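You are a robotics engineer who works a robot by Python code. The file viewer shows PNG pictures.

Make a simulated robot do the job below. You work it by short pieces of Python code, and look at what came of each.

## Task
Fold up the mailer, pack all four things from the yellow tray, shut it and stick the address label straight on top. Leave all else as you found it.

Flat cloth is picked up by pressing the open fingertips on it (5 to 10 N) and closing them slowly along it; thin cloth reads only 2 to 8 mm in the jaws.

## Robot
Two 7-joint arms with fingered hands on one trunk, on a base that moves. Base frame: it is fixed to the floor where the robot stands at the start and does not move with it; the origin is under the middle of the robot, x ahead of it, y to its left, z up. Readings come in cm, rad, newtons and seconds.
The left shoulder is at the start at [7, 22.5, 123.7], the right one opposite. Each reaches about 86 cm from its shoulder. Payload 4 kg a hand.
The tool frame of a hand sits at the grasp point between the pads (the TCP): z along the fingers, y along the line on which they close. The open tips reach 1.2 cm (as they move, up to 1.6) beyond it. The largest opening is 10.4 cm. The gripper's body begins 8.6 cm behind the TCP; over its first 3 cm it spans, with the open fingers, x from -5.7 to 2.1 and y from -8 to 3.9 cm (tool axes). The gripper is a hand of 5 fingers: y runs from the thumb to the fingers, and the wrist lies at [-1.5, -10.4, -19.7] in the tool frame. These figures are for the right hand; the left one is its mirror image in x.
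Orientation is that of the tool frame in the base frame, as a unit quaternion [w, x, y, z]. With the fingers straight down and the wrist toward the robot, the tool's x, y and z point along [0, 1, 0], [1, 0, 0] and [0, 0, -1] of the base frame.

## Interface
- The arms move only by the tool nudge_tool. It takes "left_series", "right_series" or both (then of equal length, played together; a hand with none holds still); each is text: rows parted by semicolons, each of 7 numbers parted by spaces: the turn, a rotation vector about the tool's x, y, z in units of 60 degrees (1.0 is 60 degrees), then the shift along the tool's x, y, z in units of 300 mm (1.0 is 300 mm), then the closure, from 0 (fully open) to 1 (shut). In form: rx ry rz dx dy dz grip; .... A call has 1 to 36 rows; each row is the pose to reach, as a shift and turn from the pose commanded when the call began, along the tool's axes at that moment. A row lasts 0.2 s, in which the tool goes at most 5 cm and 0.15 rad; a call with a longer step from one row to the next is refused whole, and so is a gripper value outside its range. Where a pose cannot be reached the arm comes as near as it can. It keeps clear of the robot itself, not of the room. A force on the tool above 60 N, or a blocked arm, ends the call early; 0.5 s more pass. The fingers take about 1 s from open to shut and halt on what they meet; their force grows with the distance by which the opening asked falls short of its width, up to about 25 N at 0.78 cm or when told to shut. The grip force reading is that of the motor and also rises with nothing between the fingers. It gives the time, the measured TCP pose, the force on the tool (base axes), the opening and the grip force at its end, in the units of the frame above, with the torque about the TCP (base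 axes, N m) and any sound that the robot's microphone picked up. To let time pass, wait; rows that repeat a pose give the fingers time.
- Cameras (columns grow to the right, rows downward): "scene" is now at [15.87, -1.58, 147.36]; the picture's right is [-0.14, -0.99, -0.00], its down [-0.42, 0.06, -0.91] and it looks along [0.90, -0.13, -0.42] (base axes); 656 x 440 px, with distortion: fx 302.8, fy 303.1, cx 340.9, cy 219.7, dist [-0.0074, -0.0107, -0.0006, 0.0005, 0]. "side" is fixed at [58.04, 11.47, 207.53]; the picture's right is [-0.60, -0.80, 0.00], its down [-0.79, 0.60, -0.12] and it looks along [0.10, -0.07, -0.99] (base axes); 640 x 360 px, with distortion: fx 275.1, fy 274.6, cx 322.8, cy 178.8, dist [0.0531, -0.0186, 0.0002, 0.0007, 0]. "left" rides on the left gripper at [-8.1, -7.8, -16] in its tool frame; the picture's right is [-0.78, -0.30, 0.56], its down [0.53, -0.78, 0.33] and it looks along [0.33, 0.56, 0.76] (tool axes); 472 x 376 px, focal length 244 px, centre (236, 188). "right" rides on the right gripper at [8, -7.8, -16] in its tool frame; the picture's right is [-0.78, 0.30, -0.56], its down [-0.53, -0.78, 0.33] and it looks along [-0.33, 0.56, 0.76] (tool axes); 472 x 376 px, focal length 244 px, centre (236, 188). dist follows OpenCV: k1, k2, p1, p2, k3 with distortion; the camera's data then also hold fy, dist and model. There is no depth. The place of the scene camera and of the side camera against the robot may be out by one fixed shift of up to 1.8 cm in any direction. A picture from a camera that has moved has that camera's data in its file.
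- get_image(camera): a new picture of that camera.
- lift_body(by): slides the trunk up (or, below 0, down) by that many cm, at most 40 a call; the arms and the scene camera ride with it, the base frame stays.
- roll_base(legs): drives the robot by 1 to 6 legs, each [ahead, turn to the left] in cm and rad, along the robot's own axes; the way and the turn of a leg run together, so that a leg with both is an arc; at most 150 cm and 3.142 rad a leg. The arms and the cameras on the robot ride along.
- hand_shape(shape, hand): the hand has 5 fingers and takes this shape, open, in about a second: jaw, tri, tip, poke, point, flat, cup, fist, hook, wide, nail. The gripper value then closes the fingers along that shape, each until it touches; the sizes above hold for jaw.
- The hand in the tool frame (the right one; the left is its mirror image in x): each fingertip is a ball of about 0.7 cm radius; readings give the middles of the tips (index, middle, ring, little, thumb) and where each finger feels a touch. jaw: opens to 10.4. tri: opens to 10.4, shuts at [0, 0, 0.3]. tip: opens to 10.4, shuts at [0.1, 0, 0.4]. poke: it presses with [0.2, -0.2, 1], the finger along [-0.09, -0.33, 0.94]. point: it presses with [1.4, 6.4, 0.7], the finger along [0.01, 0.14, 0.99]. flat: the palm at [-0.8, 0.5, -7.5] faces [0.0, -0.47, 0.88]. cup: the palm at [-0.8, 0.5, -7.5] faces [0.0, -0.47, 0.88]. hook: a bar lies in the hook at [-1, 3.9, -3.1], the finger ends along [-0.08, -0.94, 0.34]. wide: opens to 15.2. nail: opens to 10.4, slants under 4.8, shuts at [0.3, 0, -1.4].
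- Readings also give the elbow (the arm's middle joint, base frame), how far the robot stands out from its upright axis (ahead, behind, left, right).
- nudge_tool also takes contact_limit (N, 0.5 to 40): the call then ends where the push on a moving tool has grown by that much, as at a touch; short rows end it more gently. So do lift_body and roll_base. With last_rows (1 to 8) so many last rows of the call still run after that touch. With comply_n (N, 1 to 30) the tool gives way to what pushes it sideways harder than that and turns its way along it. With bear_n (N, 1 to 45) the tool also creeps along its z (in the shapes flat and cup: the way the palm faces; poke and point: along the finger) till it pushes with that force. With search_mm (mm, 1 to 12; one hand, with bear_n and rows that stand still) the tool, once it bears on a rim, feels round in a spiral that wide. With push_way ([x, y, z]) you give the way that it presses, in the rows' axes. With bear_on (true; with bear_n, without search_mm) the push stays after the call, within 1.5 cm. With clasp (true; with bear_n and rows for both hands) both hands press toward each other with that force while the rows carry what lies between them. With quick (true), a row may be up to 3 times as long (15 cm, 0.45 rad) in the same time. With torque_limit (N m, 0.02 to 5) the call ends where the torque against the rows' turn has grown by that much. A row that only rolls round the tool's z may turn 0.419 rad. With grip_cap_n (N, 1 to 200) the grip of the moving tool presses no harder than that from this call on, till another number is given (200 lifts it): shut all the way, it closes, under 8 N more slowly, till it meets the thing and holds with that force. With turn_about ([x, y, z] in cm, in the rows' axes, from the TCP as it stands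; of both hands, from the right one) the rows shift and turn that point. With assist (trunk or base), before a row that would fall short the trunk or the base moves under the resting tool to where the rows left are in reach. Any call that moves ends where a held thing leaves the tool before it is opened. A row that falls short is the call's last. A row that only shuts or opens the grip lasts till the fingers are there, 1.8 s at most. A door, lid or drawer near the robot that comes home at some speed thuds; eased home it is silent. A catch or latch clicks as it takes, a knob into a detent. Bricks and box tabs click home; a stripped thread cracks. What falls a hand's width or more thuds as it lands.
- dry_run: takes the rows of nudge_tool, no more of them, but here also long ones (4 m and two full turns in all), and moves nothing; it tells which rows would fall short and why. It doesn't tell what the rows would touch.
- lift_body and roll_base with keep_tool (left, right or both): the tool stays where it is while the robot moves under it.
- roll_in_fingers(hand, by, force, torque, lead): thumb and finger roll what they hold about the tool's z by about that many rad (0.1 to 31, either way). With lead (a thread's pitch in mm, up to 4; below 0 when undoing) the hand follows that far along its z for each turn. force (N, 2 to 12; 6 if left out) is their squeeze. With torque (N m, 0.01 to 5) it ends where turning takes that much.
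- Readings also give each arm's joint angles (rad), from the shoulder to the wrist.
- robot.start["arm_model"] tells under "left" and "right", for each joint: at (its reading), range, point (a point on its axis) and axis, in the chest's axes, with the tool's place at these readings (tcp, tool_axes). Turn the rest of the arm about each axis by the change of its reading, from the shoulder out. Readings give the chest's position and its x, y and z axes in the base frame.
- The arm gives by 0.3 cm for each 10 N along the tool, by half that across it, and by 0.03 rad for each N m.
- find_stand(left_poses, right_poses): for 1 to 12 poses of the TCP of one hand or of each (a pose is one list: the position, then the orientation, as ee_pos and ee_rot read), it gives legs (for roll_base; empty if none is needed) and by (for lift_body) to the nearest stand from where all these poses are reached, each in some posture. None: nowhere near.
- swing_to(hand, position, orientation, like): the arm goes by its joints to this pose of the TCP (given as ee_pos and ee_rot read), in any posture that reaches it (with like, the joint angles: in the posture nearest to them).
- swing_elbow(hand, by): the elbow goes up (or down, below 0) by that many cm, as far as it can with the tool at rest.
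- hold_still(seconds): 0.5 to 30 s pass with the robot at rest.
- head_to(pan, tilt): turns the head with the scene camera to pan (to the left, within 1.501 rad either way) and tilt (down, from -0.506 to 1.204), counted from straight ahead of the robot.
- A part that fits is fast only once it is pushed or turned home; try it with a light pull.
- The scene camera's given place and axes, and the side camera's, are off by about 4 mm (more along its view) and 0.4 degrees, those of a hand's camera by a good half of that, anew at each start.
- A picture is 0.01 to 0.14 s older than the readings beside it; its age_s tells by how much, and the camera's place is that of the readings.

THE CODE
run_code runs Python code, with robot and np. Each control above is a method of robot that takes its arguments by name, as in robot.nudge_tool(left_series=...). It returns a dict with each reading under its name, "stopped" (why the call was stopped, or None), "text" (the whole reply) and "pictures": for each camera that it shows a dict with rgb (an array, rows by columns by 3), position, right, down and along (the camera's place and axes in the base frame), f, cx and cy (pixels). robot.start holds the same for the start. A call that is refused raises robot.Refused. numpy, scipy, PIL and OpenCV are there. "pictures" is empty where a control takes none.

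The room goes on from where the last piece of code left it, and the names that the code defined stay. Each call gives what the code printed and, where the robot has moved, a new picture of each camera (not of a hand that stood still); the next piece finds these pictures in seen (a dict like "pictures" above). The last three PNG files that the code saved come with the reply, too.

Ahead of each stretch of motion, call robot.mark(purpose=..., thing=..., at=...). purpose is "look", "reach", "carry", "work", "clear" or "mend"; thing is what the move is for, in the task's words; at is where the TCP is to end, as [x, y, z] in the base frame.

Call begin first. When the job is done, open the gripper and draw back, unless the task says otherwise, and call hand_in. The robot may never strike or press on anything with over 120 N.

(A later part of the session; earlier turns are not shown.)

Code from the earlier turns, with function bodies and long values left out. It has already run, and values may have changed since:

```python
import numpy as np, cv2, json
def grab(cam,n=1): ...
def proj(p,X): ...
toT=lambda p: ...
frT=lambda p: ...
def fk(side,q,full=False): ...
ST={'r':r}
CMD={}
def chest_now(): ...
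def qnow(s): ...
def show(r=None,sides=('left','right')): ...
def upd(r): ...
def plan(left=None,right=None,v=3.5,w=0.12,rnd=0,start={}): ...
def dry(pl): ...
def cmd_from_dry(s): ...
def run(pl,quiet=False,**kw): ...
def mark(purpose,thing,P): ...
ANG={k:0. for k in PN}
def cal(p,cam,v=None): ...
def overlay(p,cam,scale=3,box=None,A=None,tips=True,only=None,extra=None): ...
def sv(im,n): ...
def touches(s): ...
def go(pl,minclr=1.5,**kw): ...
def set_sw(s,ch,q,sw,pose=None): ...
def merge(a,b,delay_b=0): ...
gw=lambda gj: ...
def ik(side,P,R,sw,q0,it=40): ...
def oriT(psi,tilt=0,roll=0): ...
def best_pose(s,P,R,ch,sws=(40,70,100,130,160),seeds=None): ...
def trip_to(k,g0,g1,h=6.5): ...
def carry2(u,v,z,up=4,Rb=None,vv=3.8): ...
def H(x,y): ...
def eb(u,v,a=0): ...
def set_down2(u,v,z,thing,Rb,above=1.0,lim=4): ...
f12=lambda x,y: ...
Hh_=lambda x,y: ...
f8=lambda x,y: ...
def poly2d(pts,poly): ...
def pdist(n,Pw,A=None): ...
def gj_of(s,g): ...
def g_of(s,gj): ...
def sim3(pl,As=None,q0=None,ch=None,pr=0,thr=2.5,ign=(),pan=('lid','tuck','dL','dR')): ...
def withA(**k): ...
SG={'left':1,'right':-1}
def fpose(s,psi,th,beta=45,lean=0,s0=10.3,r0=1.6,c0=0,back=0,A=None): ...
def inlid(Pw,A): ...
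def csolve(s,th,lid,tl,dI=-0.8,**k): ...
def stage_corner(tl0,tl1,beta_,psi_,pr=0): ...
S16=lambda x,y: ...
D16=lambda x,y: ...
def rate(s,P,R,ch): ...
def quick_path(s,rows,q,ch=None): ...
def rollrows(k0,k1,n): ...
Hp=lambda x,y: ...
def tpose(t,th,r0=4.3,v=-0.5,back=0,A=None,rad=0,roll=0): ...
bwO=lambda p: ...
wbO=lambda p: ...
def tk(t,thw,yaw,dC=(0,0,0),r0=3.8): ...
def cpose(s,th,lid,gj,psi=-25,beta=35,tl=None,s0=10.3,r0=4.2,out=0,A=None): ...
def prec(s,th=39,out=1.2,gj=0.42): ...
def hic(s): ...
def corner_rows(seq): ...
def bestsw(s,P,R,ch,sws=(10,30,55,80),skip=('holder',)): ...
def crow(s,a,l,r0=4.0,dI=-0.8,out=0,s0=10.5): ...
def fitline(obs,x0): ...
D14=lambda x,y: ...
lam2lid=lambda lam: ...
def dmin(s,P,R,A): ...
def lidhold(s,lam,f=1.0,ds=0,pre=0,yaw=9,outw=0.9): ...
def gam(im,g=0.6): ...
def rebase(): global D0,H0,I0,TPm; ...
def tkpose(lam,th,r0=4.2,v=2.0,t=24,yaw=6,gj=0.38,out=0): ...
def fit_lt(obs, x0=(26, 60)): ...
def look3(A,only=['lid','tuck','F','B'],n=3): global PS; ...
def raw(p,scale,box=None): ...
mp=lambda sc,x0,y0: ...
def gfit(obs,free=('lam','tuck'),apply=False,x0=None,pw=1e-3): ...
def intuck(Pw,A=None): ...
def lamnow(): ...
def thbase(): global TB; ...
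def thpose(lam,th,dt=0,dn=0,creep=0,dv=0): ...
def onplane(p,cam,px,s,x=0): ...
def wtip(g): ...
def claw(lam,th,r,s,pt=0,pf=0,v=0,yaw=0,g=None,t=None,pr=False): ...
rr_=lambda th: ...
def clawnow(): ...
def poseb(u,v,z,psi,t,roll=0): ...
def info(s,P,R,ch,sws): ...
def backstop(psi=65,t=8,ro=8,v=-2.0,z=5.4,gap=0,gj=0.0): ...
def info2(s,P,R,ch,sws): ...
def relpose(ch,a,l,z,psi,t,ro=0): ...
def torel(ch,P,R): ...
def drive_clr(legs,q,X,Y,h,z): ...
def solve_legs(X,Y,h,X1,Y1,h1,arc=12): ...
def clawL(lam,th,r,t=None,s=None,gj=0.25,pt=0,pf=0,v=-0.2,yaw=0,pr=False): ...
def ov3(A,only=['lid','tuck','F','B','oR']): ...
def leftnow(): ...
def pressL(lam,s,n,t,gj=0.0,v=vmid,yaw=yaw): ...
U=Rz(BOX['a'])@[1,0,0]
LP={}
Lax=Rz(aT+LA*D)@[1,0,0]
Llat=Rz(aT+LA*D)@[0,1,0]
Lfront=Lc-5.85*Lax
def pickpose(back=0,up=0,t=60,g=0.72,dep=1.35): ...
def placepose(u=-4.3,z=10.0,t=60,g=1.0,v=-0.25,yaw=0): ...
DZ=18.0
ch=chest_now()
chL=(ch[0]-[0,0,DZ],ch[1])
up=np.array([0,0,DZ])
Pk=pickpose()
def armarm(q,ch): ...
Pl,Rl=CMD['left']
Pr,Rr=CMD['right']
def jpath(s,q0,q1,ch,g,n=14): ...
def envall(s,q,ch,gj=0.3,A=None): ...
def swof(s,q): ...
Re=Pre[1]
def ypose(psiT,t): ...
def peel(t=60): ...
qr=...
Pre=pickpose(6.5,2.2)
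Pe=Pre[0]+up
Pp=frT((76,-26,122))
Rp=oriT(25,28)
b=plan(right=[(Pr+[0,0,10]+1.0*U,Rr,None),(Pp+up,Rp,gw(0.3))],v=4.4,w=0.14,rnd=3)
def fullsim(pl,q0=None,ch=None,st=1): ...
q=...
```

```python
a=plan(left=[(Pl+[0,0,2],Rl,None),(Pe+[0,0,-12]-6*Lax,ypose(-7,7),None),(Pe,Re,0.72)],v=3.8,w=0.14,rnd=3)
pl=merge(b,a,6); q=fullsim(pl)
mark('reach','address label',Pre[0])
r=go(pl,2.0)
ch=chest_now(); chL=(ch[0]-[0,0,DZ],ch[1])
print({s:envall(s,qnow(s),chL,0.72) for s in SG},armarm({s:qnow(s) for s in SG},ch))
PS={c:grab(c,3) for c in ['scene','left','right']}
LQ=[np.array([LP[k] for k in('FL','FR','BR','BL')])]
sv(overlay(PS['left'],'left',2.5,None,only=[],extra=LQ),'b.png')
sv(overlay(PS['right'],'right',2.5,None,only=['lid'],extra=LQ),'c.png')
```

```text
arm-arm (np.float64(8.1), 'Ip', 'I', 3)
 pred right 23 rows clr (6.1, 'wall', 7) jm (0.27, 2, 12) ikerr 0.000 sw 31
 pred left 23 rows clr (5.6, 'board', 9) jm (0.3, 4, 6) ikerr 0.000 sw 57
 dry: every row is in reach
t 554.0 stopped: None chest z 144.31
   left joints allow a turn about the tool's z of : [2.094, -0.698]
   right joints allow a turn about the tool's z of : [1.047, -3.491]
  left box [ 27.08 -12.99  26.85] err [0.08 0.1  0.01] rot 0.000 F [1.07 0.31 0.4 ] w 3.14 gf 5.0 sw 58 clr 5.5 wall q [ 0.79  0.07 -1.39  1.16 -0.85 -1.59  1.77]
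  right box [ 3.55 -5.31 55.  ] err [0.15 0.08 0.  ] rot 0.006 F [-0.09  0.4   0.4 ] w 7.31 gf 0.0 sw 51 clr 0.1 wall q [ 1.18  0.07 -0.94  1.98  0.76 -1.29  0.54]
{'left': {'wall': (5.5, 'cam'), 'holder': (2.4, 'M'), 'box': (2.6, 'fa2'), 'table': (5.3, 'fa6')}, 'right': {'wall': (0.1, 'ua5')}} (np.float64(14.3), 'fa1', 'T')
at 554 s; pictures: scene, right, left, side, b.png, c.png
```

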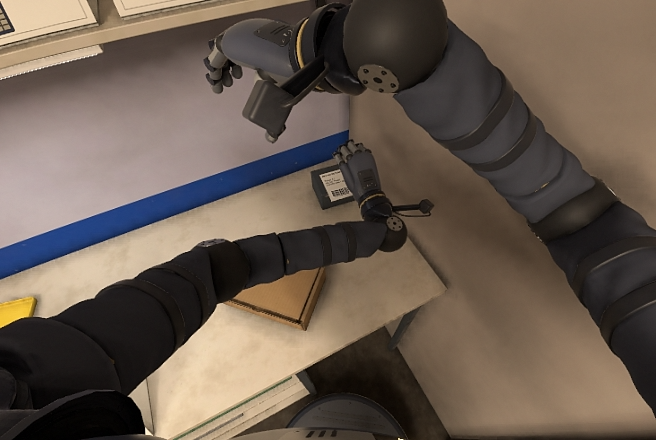

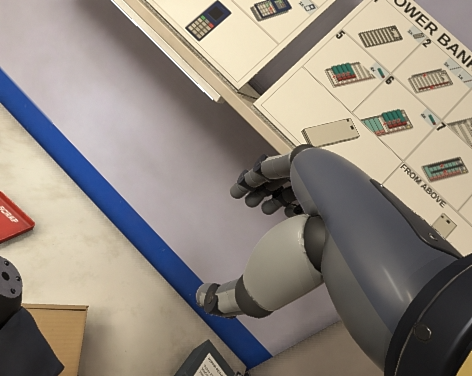

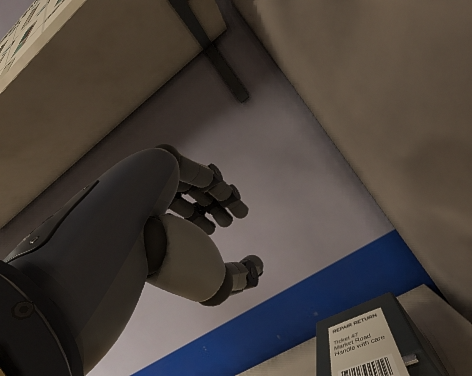

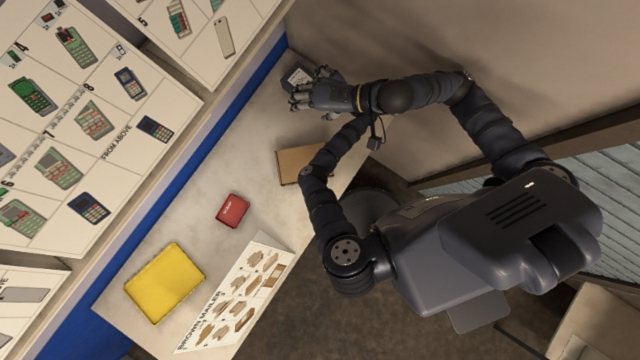

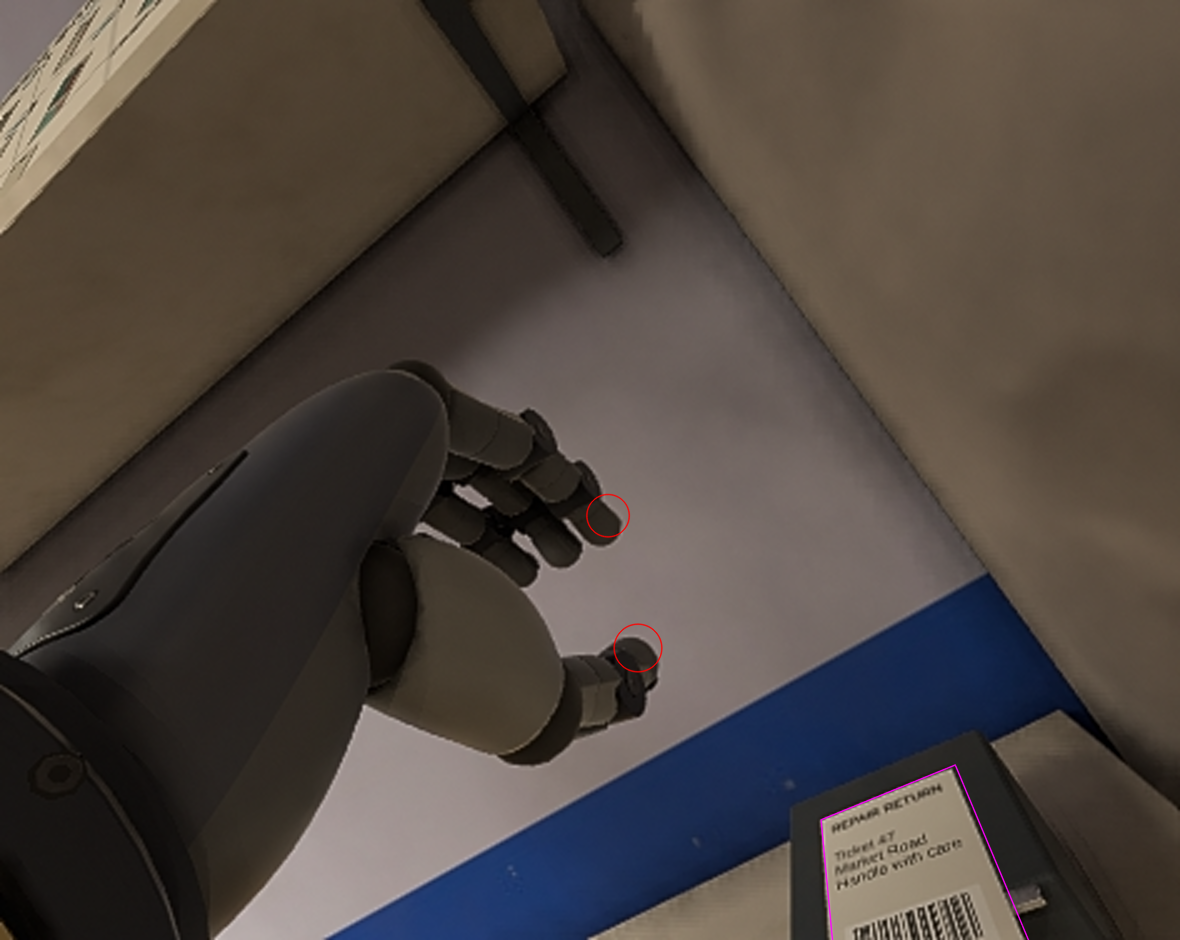

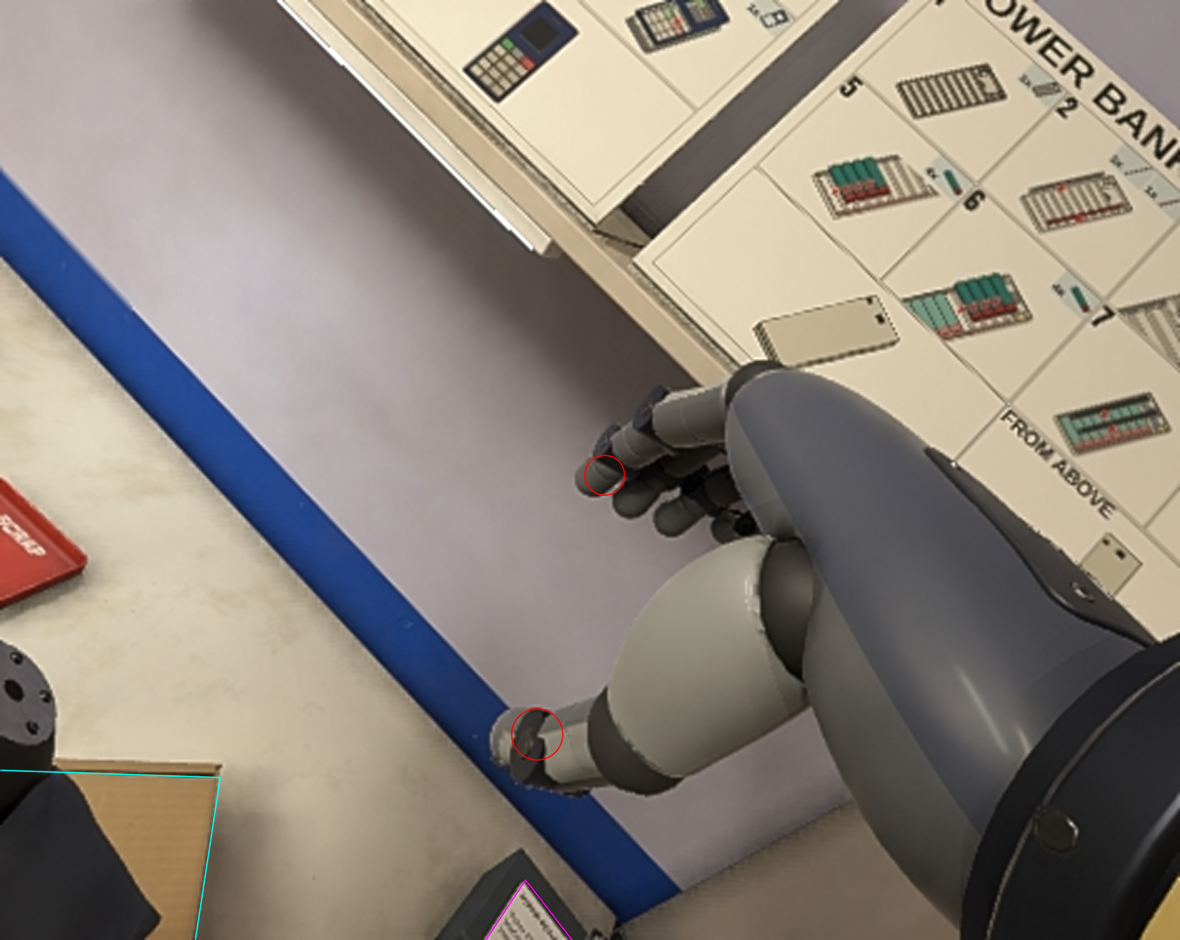

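```python
print(toT(np.array(ST['r']['right_elbow'])).round(1))
sv(raw(grab('side',4),8,(420,40,520,130)),'a.png')
qq=set_sw('right',chest_now(),qnow('right'),34); dz=fk('right',qq,True)[2][3][2]-fk('right',qnow('right'),True)[2][3][2]; print(dz,qq.round(2))
mark('reach','address label',Pre[0])
r=upd(robot.swing_elbow(hand='right',by=round(float(dz),1))); CMD['right']=cmd_from_dry('right'); show(r)
ch=chest_now(); chL=(ch[0]-[0,0,DZ],ch[1]); e={s:envall(s,qnow(s),chL,0.72) for s in SG}; print(e)
if e['right'].get('wall',(9,))[0]>2 and not r['stopped']:
    r=upd(robot.lift_body(by=-DZ))
    for s in SG: CMD[s]=cmd_from_dry(s)
    show(r)
    PS={c:grab(c,3) for c in ['scene','left','right']}
    sv(overlay(PS['left'],'left',2.5,None,only=[],extra=LQ),'b.png')
    sv(overlay(PS['scene'],'scene',5,(270,110,470,280),only=[],extra=LQ),'c.png')
```

```text
[ 47.9 -56.1 133.1]
-4.9245534931738195 [ 1.01 -0.09 -0.76  1.98  0.64 -1.47  0.34]
t 554.8 stopped: None chest z 144.56
  left box [ 26.86 -13.02  26.63] err [-0.14  0.07 -0.21] rot 0.002 F [0.36 0.62 0.5 ] w 2.84 gf 0.0 sw 58 clr 5.7 wall q [ 0.79  0.07 -1.39  1.16 -0.85 -1.59  1.77]
  right box [ 3.37 -5.29 54.95] err [-0.09  0.05 -0.02] rot 0.000 F [ 0.4  -0.14  0.7 ] w 7.31 gf 0.0 sw 37 clr 4.8 wall q [ 1.03 -0.06 -0.79  1.98  0.67 -1.43  0.38]
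{'left': {'wall': (5.7, 'cam'), 'holder': (2.6, 'M'), 'box': (2.8, 'fa3'), 'table': (5.6, 'fa6')}, 'right': {'wall': (4.8, 'ua5')}}
t 557.6 stopped: None chest z 126.6
  left box [ 26.99 -13.17   9.04] err [ 0.01 -0.09  0.19] rot 0.000 F [ 0.18 -0.13  0.4 ] w 2.86 gf 0.1 sw 59 clr 3.3 holder q [ 0.8   0.07 -1.41  1.16 -0.83 -1.59  1.78]
  right box [ 3.42 -5.28 36.96] err [0.02 0.07 0.03] rot 0.000 F [-0.36 -0.62  0.1 ] w 7.31 gf 0.1 sw 36 clr 5.0 wall q [ 1.03 -0.07 -0.79  1.98  0.66 -1.44  0.37]
at 558 s; pictures: scene, right, left, side, a.png, b.png, c.png
```

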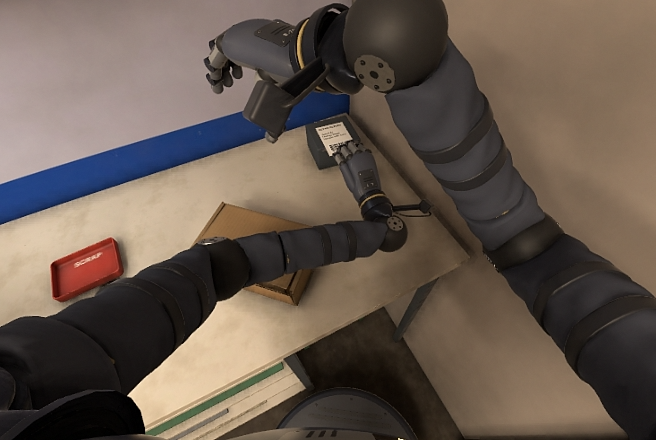

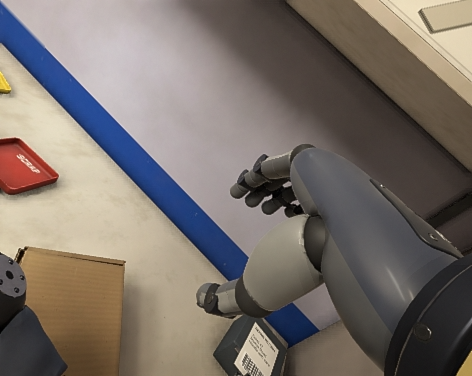

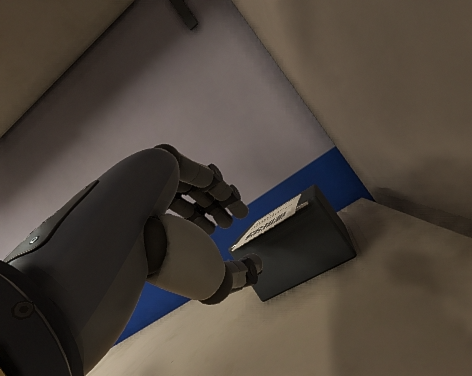

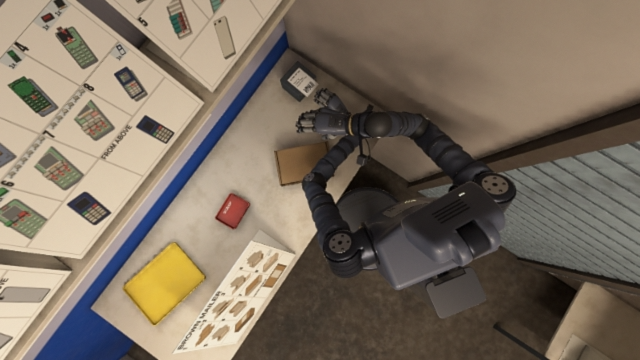

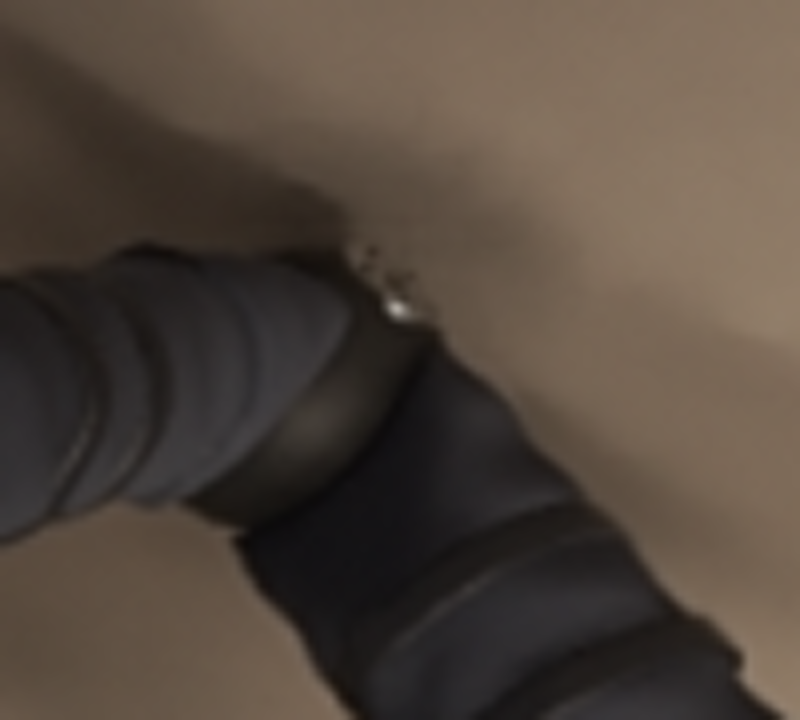

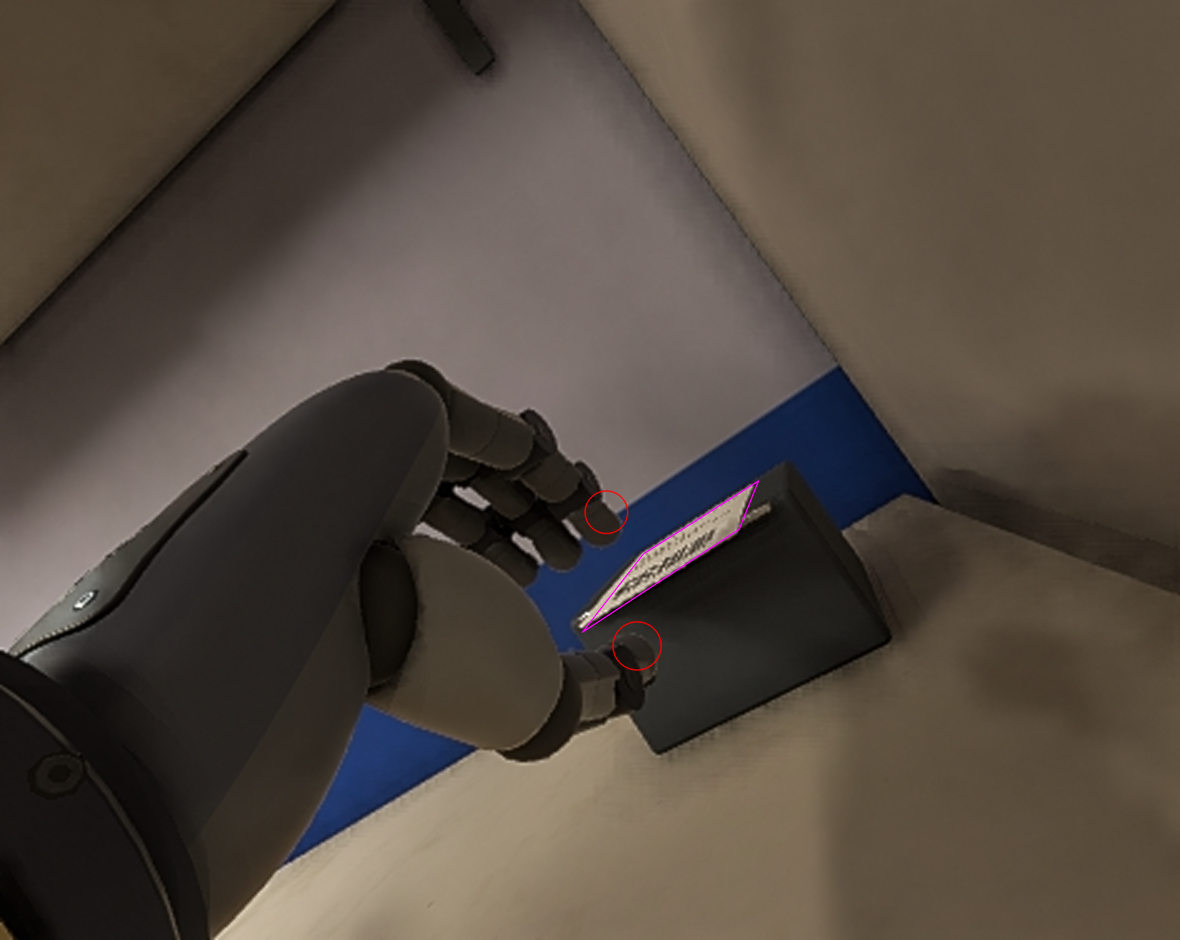

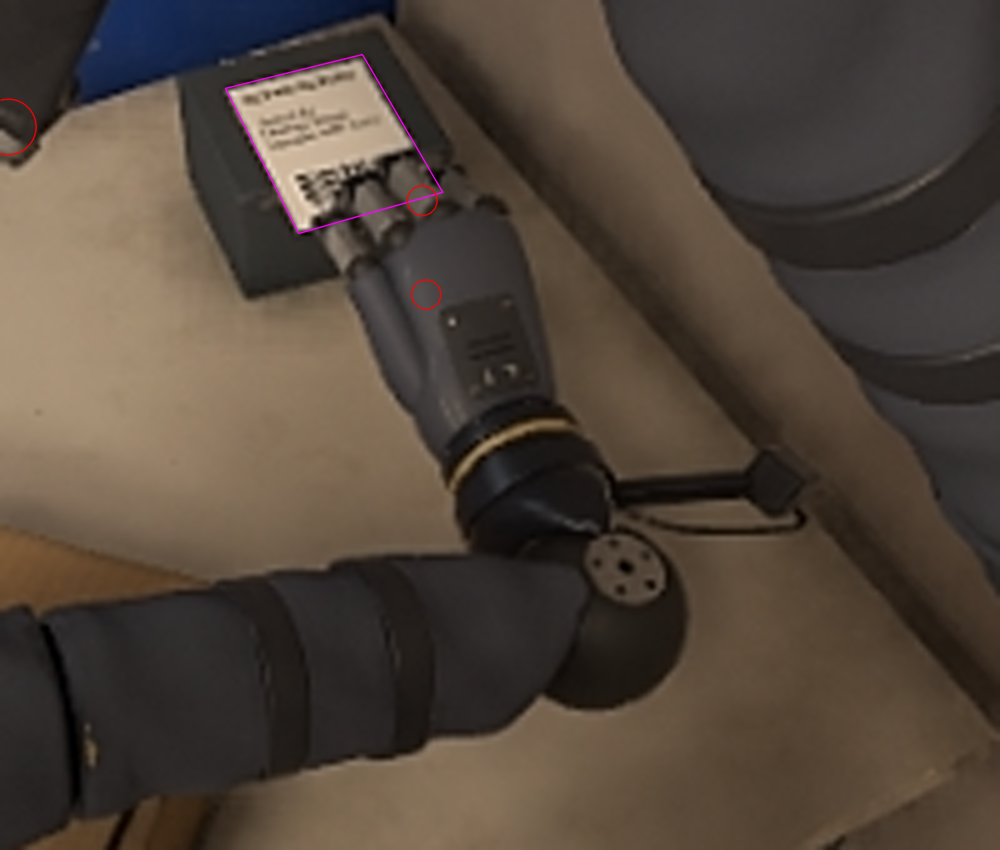

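```python
p=grab('left',6)
sv(overlay(p,'left',9,(215,170,365,310),only=[],extra=[np.array([Lfront+3.9*Llat,Lfront-3.9*Llat])],tips=False),'a.png')
q=cal(p,'left'); m=mp(9,215,170)
print(toT(q['position']).round(1), proj(q,np.array([Lfront+3.9*Llat,Lfront-3.9*Llat,Lfront+3.9*Llat+[0,0,0.5]])))
print(ST['r']['left_fingertips'])
```

```text
[ 69.  -53.7  95.6] [[231.13 251.5 ]
 [296.44 212.16]
 [228.41 247.35]]
[[-0.57, 2.14, 0.39], [1.09, 2.2, 0.43], [2.67, 2.31, 0.12], [4.31, 2.41, -1.16], [0.0, -2.29, 0.33]]
at 558 s; pictures: a.png
```

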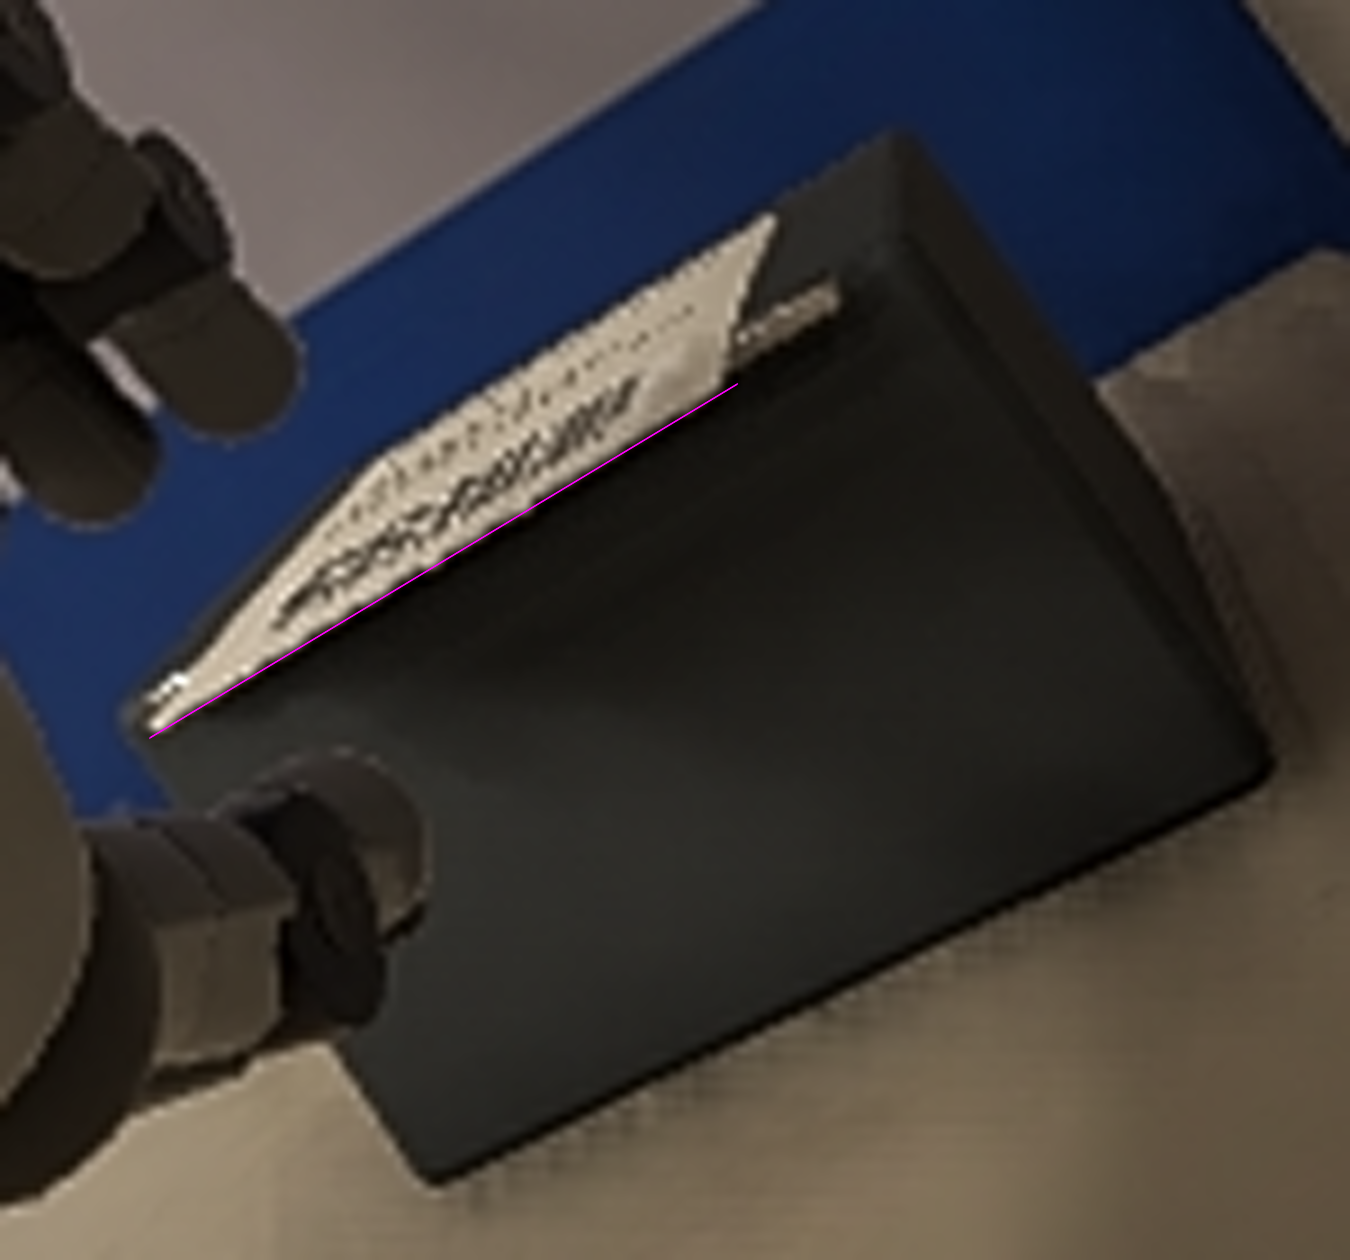

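```python
pl_=grab('left',3); ps_=grab('scene',3); pd_=grab('side',3)
sv(overlay(pl_,'left',2,only=[],extra=[LQ] if np.array(LQ).ndim==2 else LQ),'a.png')
sv(raw(ps_,2),'b.png'); sv(raw(pd_,2),'c.png')
show()
print(np.array(LQ).shape)
print(ST['r']['text'])
```

```text
t 557.6 stopped: None chest z 126.6
  left box [ 26.99 -13.17   9.04] err [ 0.01 -0.09  0.19] rot 0.000 F [ 0.18 -0.13  0.4 ] w 2.86 gf 0.1 sw 59 clr 3.3 holder q [ 0.8   0.07 -1.41  1.16 -0.83 -1.59  1.78]
  right box [ 3.42 -5.28 36.96] err [0.02 0.07 0.03] rot 0.000 F [-0.36 -0.62  0.1 ] w 7.31 gf 0.1 sw 36 clr 5.0 wall q [ 1.03 -0.07 -0.79  1.98  0.66 -1.44  0.37]
(1, 4, 3)
clock: 557.6
left_ee_pos: [98.01, -17.49, 94.04]
left_ee_rot: [0.302, 0.555, 0.676, 0.379]
left_contact_force: [0.1, -0.2, 0.4]
left_wrist_torque: [0.02, 0.04, 0.03]
left_grip_width: 2.86
left_gripper_force: 0.1
left_shape: jaw
left_fingertips: [[-0.57, 2.14, 0.39], [1.09, 2.2, 0.43], [2.67, 2.31, 0.12], [4.31, 2.41, -1.16], [0.0, -2.29, 0.33]]
left_joint angles: [0.799, 0.073, -1.412, 1.157, -0.829, -1.595, 1.78]
left_elbow: [68.76, 8.61, 103.6]
right_ee_pos: [80.39, 0.04, 121.96]
right_ee_rot: [0.092, 0.379, 0.893, 0.223]
right_contact_force: [-0.6, -0.4, 0.1]
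right_wrist_torque: [0.01, 0.02, 0.0]
right_grip_width: 7.31
right_gripper_force: 0.1
right_shape: wide
right_fingertips: [[0.68, 4.29, 0.46], [-1.05, 4.4, 0.42], [-2.72, 4.36, -0.03], [-4.28, 4.48, -1.35], [0.01, -4.42, 0.31]]
right_joint angles: [1.026, -0.066, -0.785, 1.983, 0.661, -1.438, 0.367]
right_elbow: [62.56, -33.1, 110.7]
trunk travel left (down, up): [-75.9, 18.1]
robot x, y, heading: [32.71, -5.14, -0.265]
stands out: [68.8, 27.0, 30.8, 30.8]
chest position: [32.88, -5.27, 126.6]
chest axes: [[0.9645, -0.264, 0.0002], [0.264, 0.9645, 0.0], [-0.0002, 0.0, 1.0]]
head pan, tilt: [0.119, 0.949]
at 558 s; pictures: a.png, b.png, c.png
```

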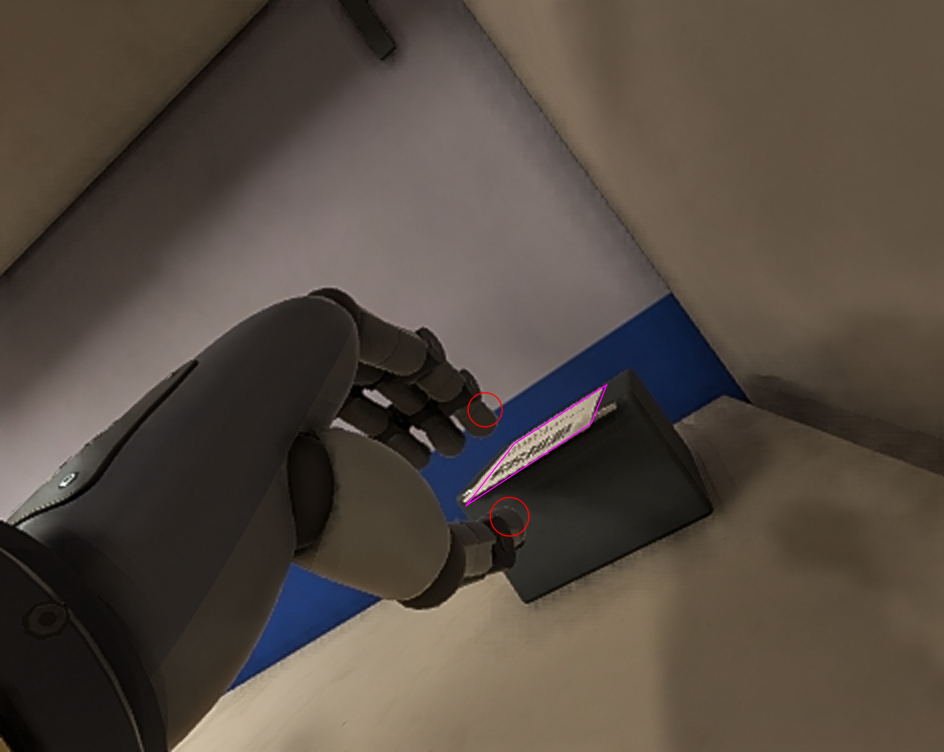

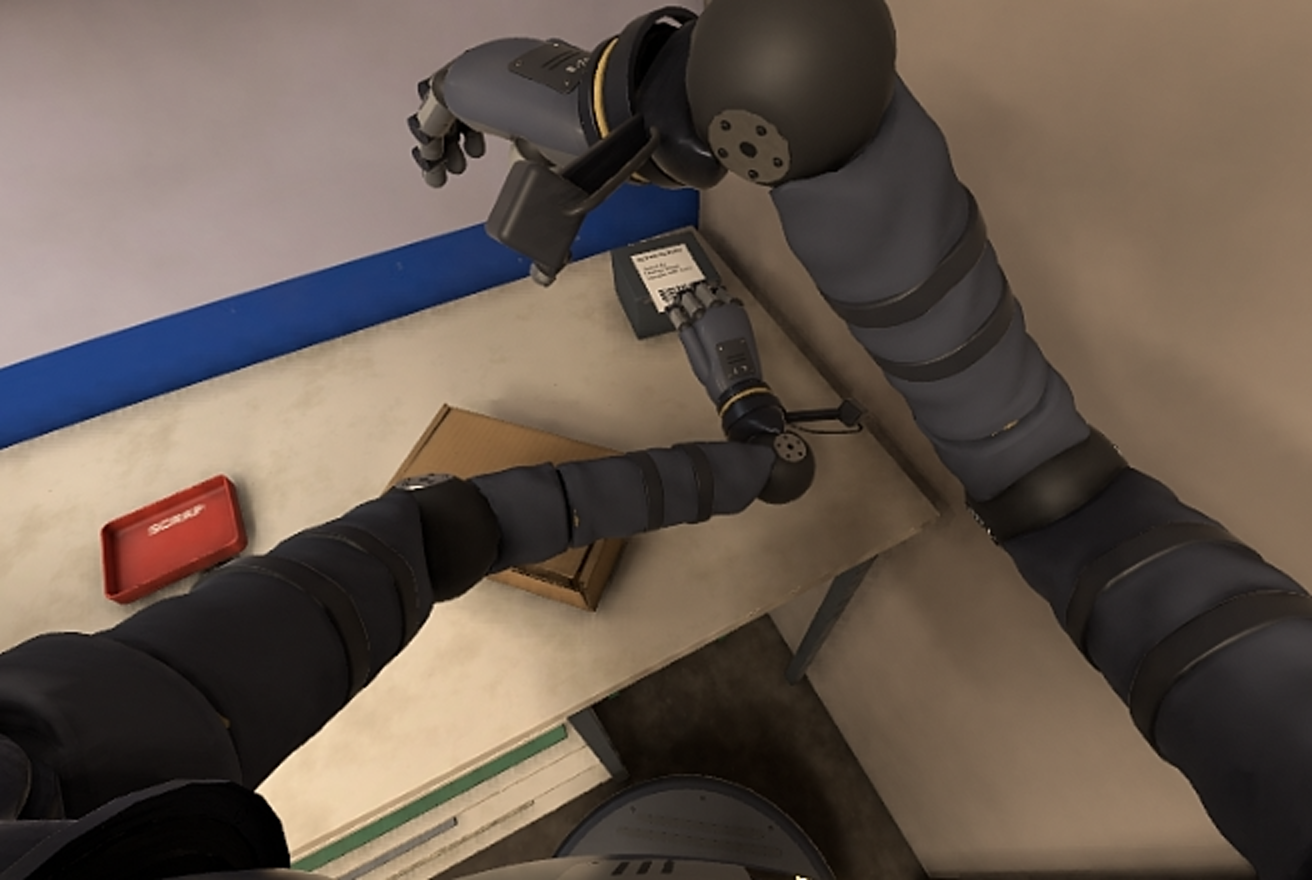

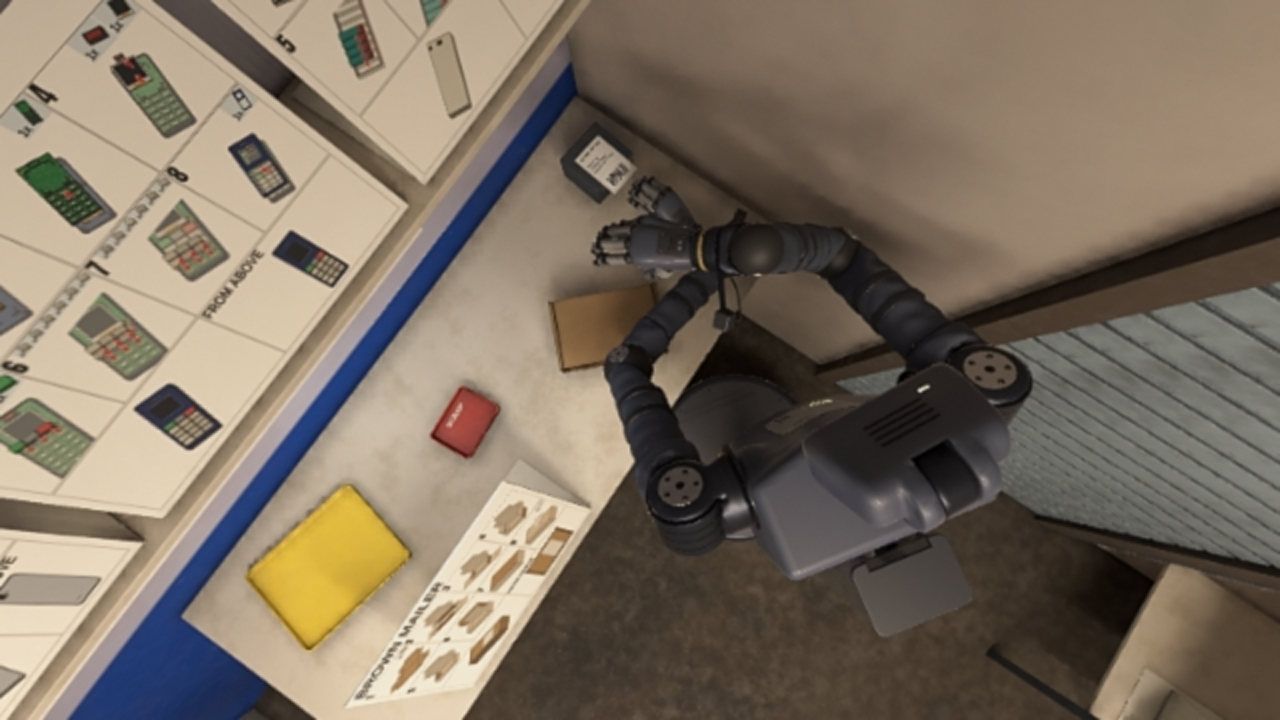

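```python
pl=plan(left=[pickpose(2.5,0),pickpose()],v=1.2,rnd=1.0)
sim3(pl,pan=('lid',)); fullsim(pl)
print(dry(pl)[:200])
mark('reach','address label',pickpose()[0])
r=run(pl,contact_limit=4)
pl_=grab('left',3); ps_=grab('scene',3)
sv(overlay(pl_,'left',5,box=(170,150,370,310),only=[],extra=LQ),'a.png')
sv(overlay(ps_,'scene',6,box=(280,100,420,220),only=[],extra=LQ),'b.png')
```

```text
left 7 rows {'wall': (5.0, 6, 'cam'), 'holder': (-0.7, 5, 'T'), 'walls': (1.8, 6, 'fa3'), 'table': (3.3, 4, 'fa6'), 'lid': (2.0, 6, 'fa3')} jm (0.42, 6, 0) e 0.001 dq 0.05 sw 63 [ 0.85  0.03 -1.41  0.89 -0.84 -1.44  1.94]
 hand-hand (13.3, 6, 'fa1', 'T')
 arm-arm (np.float64(13.0), 'fa0', 'T', 6)
 dry: every row is in reach
every row is in reach
left fingertips at the last pose, as now bent (base frame): [[105.3, -16.1, 94.1], [105.0, -14.5, 94.2], [104.5, -13.0, 94.4], [103.1, -11.6, 95.2], [103.0, -16.0, 90.3]]
t 560.7 stopped: None chest z 126.59
   left joints allow a turn about the tool's z of : [1.92, -0.524]
  left box [31.69 -9.16  7.61] err [ 0.22 -0.02  0.13] rot 0.005 F [ 0.05  0.13 -0.7 ] w 2.86 gf 0.0 sw 63 clr -1.4 holder q [ 0.84  0.03 -1.39  0.89 -0.86 -1.44  1.93]
  right box [ 3.46 -5.31 36.97] err [0.06 0.04 0.04] rot 0.000 F [ 0.58  0.4  -1.  ] w 7.31 gf 0.0 sw 36 clr 4.9 wall q [ 1.02 -0.07 -0.79  1.98  0.66 -1.44  0.37]
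at 561 s; pictures: scene, left, side, a.png, b.png
```

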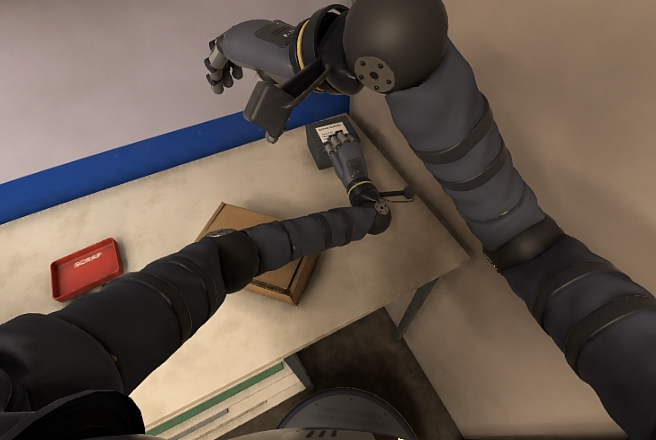

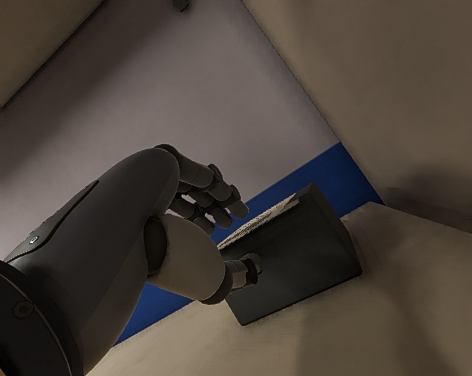

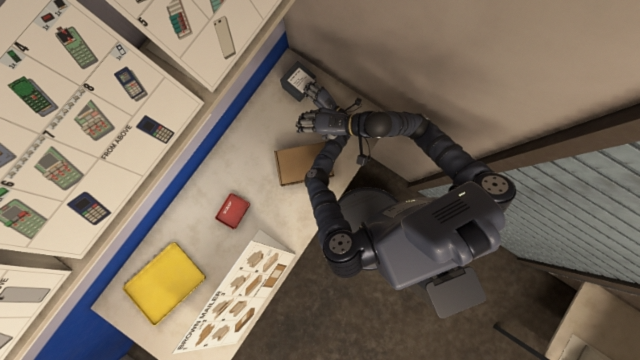

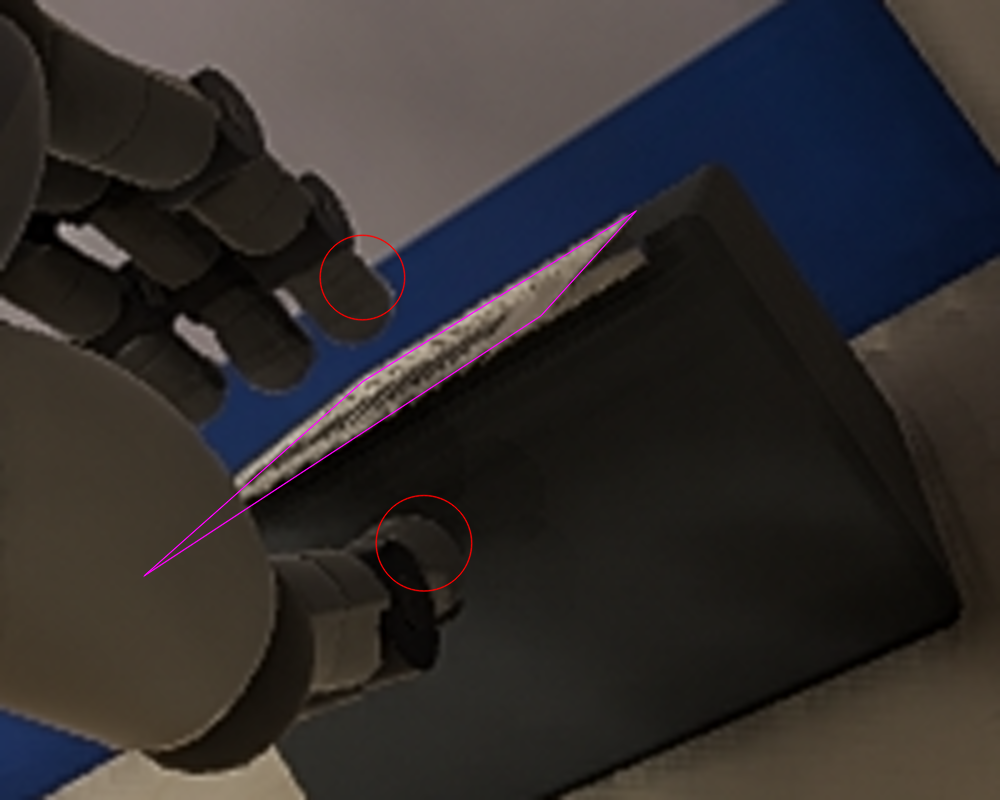

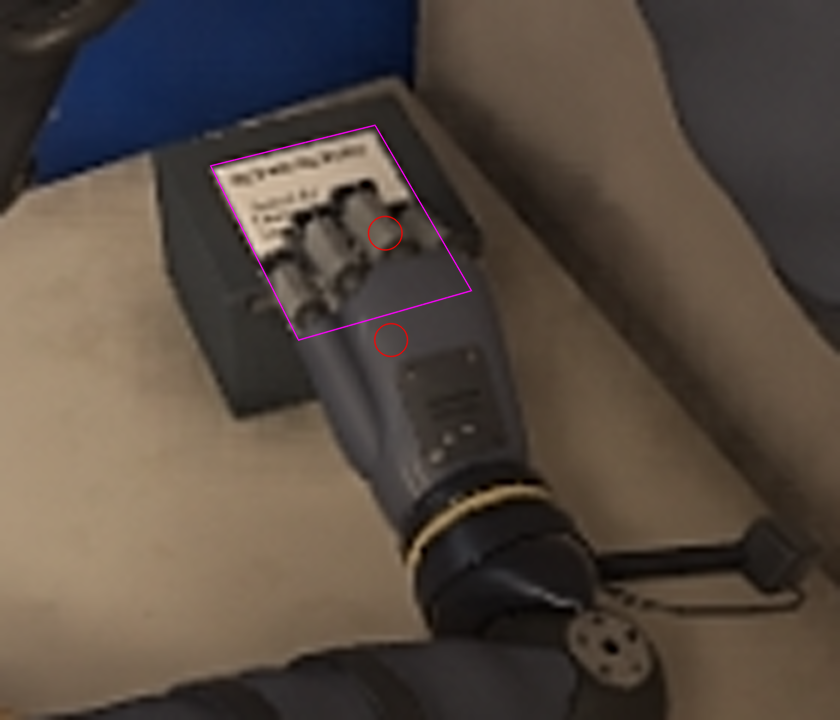

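```python
P,R=CMD['left']
r=run({'left':[(P,R,0.86),(P,R,1.0),(P,R,1.0)]})
print(touches('left') if 'touches' in globals() else '')
print(r['left_fingertips'])
pl_=grab('left',3); ps_=grab('scene',3)
sv(overlay(pl_,'left',5,box=(170,150,370,310),only=[],extra=LQ),'a.png')
sv(overlay(ps_,'scene',6,box=(280,100,420,220),only=[],extra=LQ),'b.png')
```

```text
t 562.4 stopped: None chest z 126.59
   left_mean force : [0.16, -0.2, 0.74]
   left_touch : [None, [1.09, 0.41, 0.7], [2.77, 0.15, 0.37], None, None]
   right_mean force : [-0.05, 0.08, 0.07]
   left joints allow a turn about the tool's z of : [1.92, -0.524]
  left box [31.53 -9.23  7.64] err [ 0.07 -0.09  0.16] rot 0.006 F [0.4  0.31 1.2 ] w 1.23 gf 4.8 sw 63 clr -1.3 holder q [ 0.84  0.03 -1.39  0.89 -0.86 -1.44  1.93]
  right box [ 3.44 -5.32 36.97] err [0.04 0.03 0.04] rot 0.003 F [-0.31 -0.27  0.6 ] w 7.31 gf 0.1 sw 36 clr 5.0 wall q [ 1.02 -0.07 -0.79  1.98  0.66 -1.44  0.37]
[None, ([1.09, 0.41, 0.7], [31.49, -7.88, 7.65]), ([2.77, 0.15, 0.37], [30.12, -6.82, 7.59]), None, None]
[[-0.61, 1.2, 0.34], [1.07, 0.96, 0.43], [2.77, 0.72, 0.05], [4.26, 0.84, -1.23], [0.07, -1.1, 0.19]]
at 563 s; pictures: scene, left, side, a.png, b.png
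```

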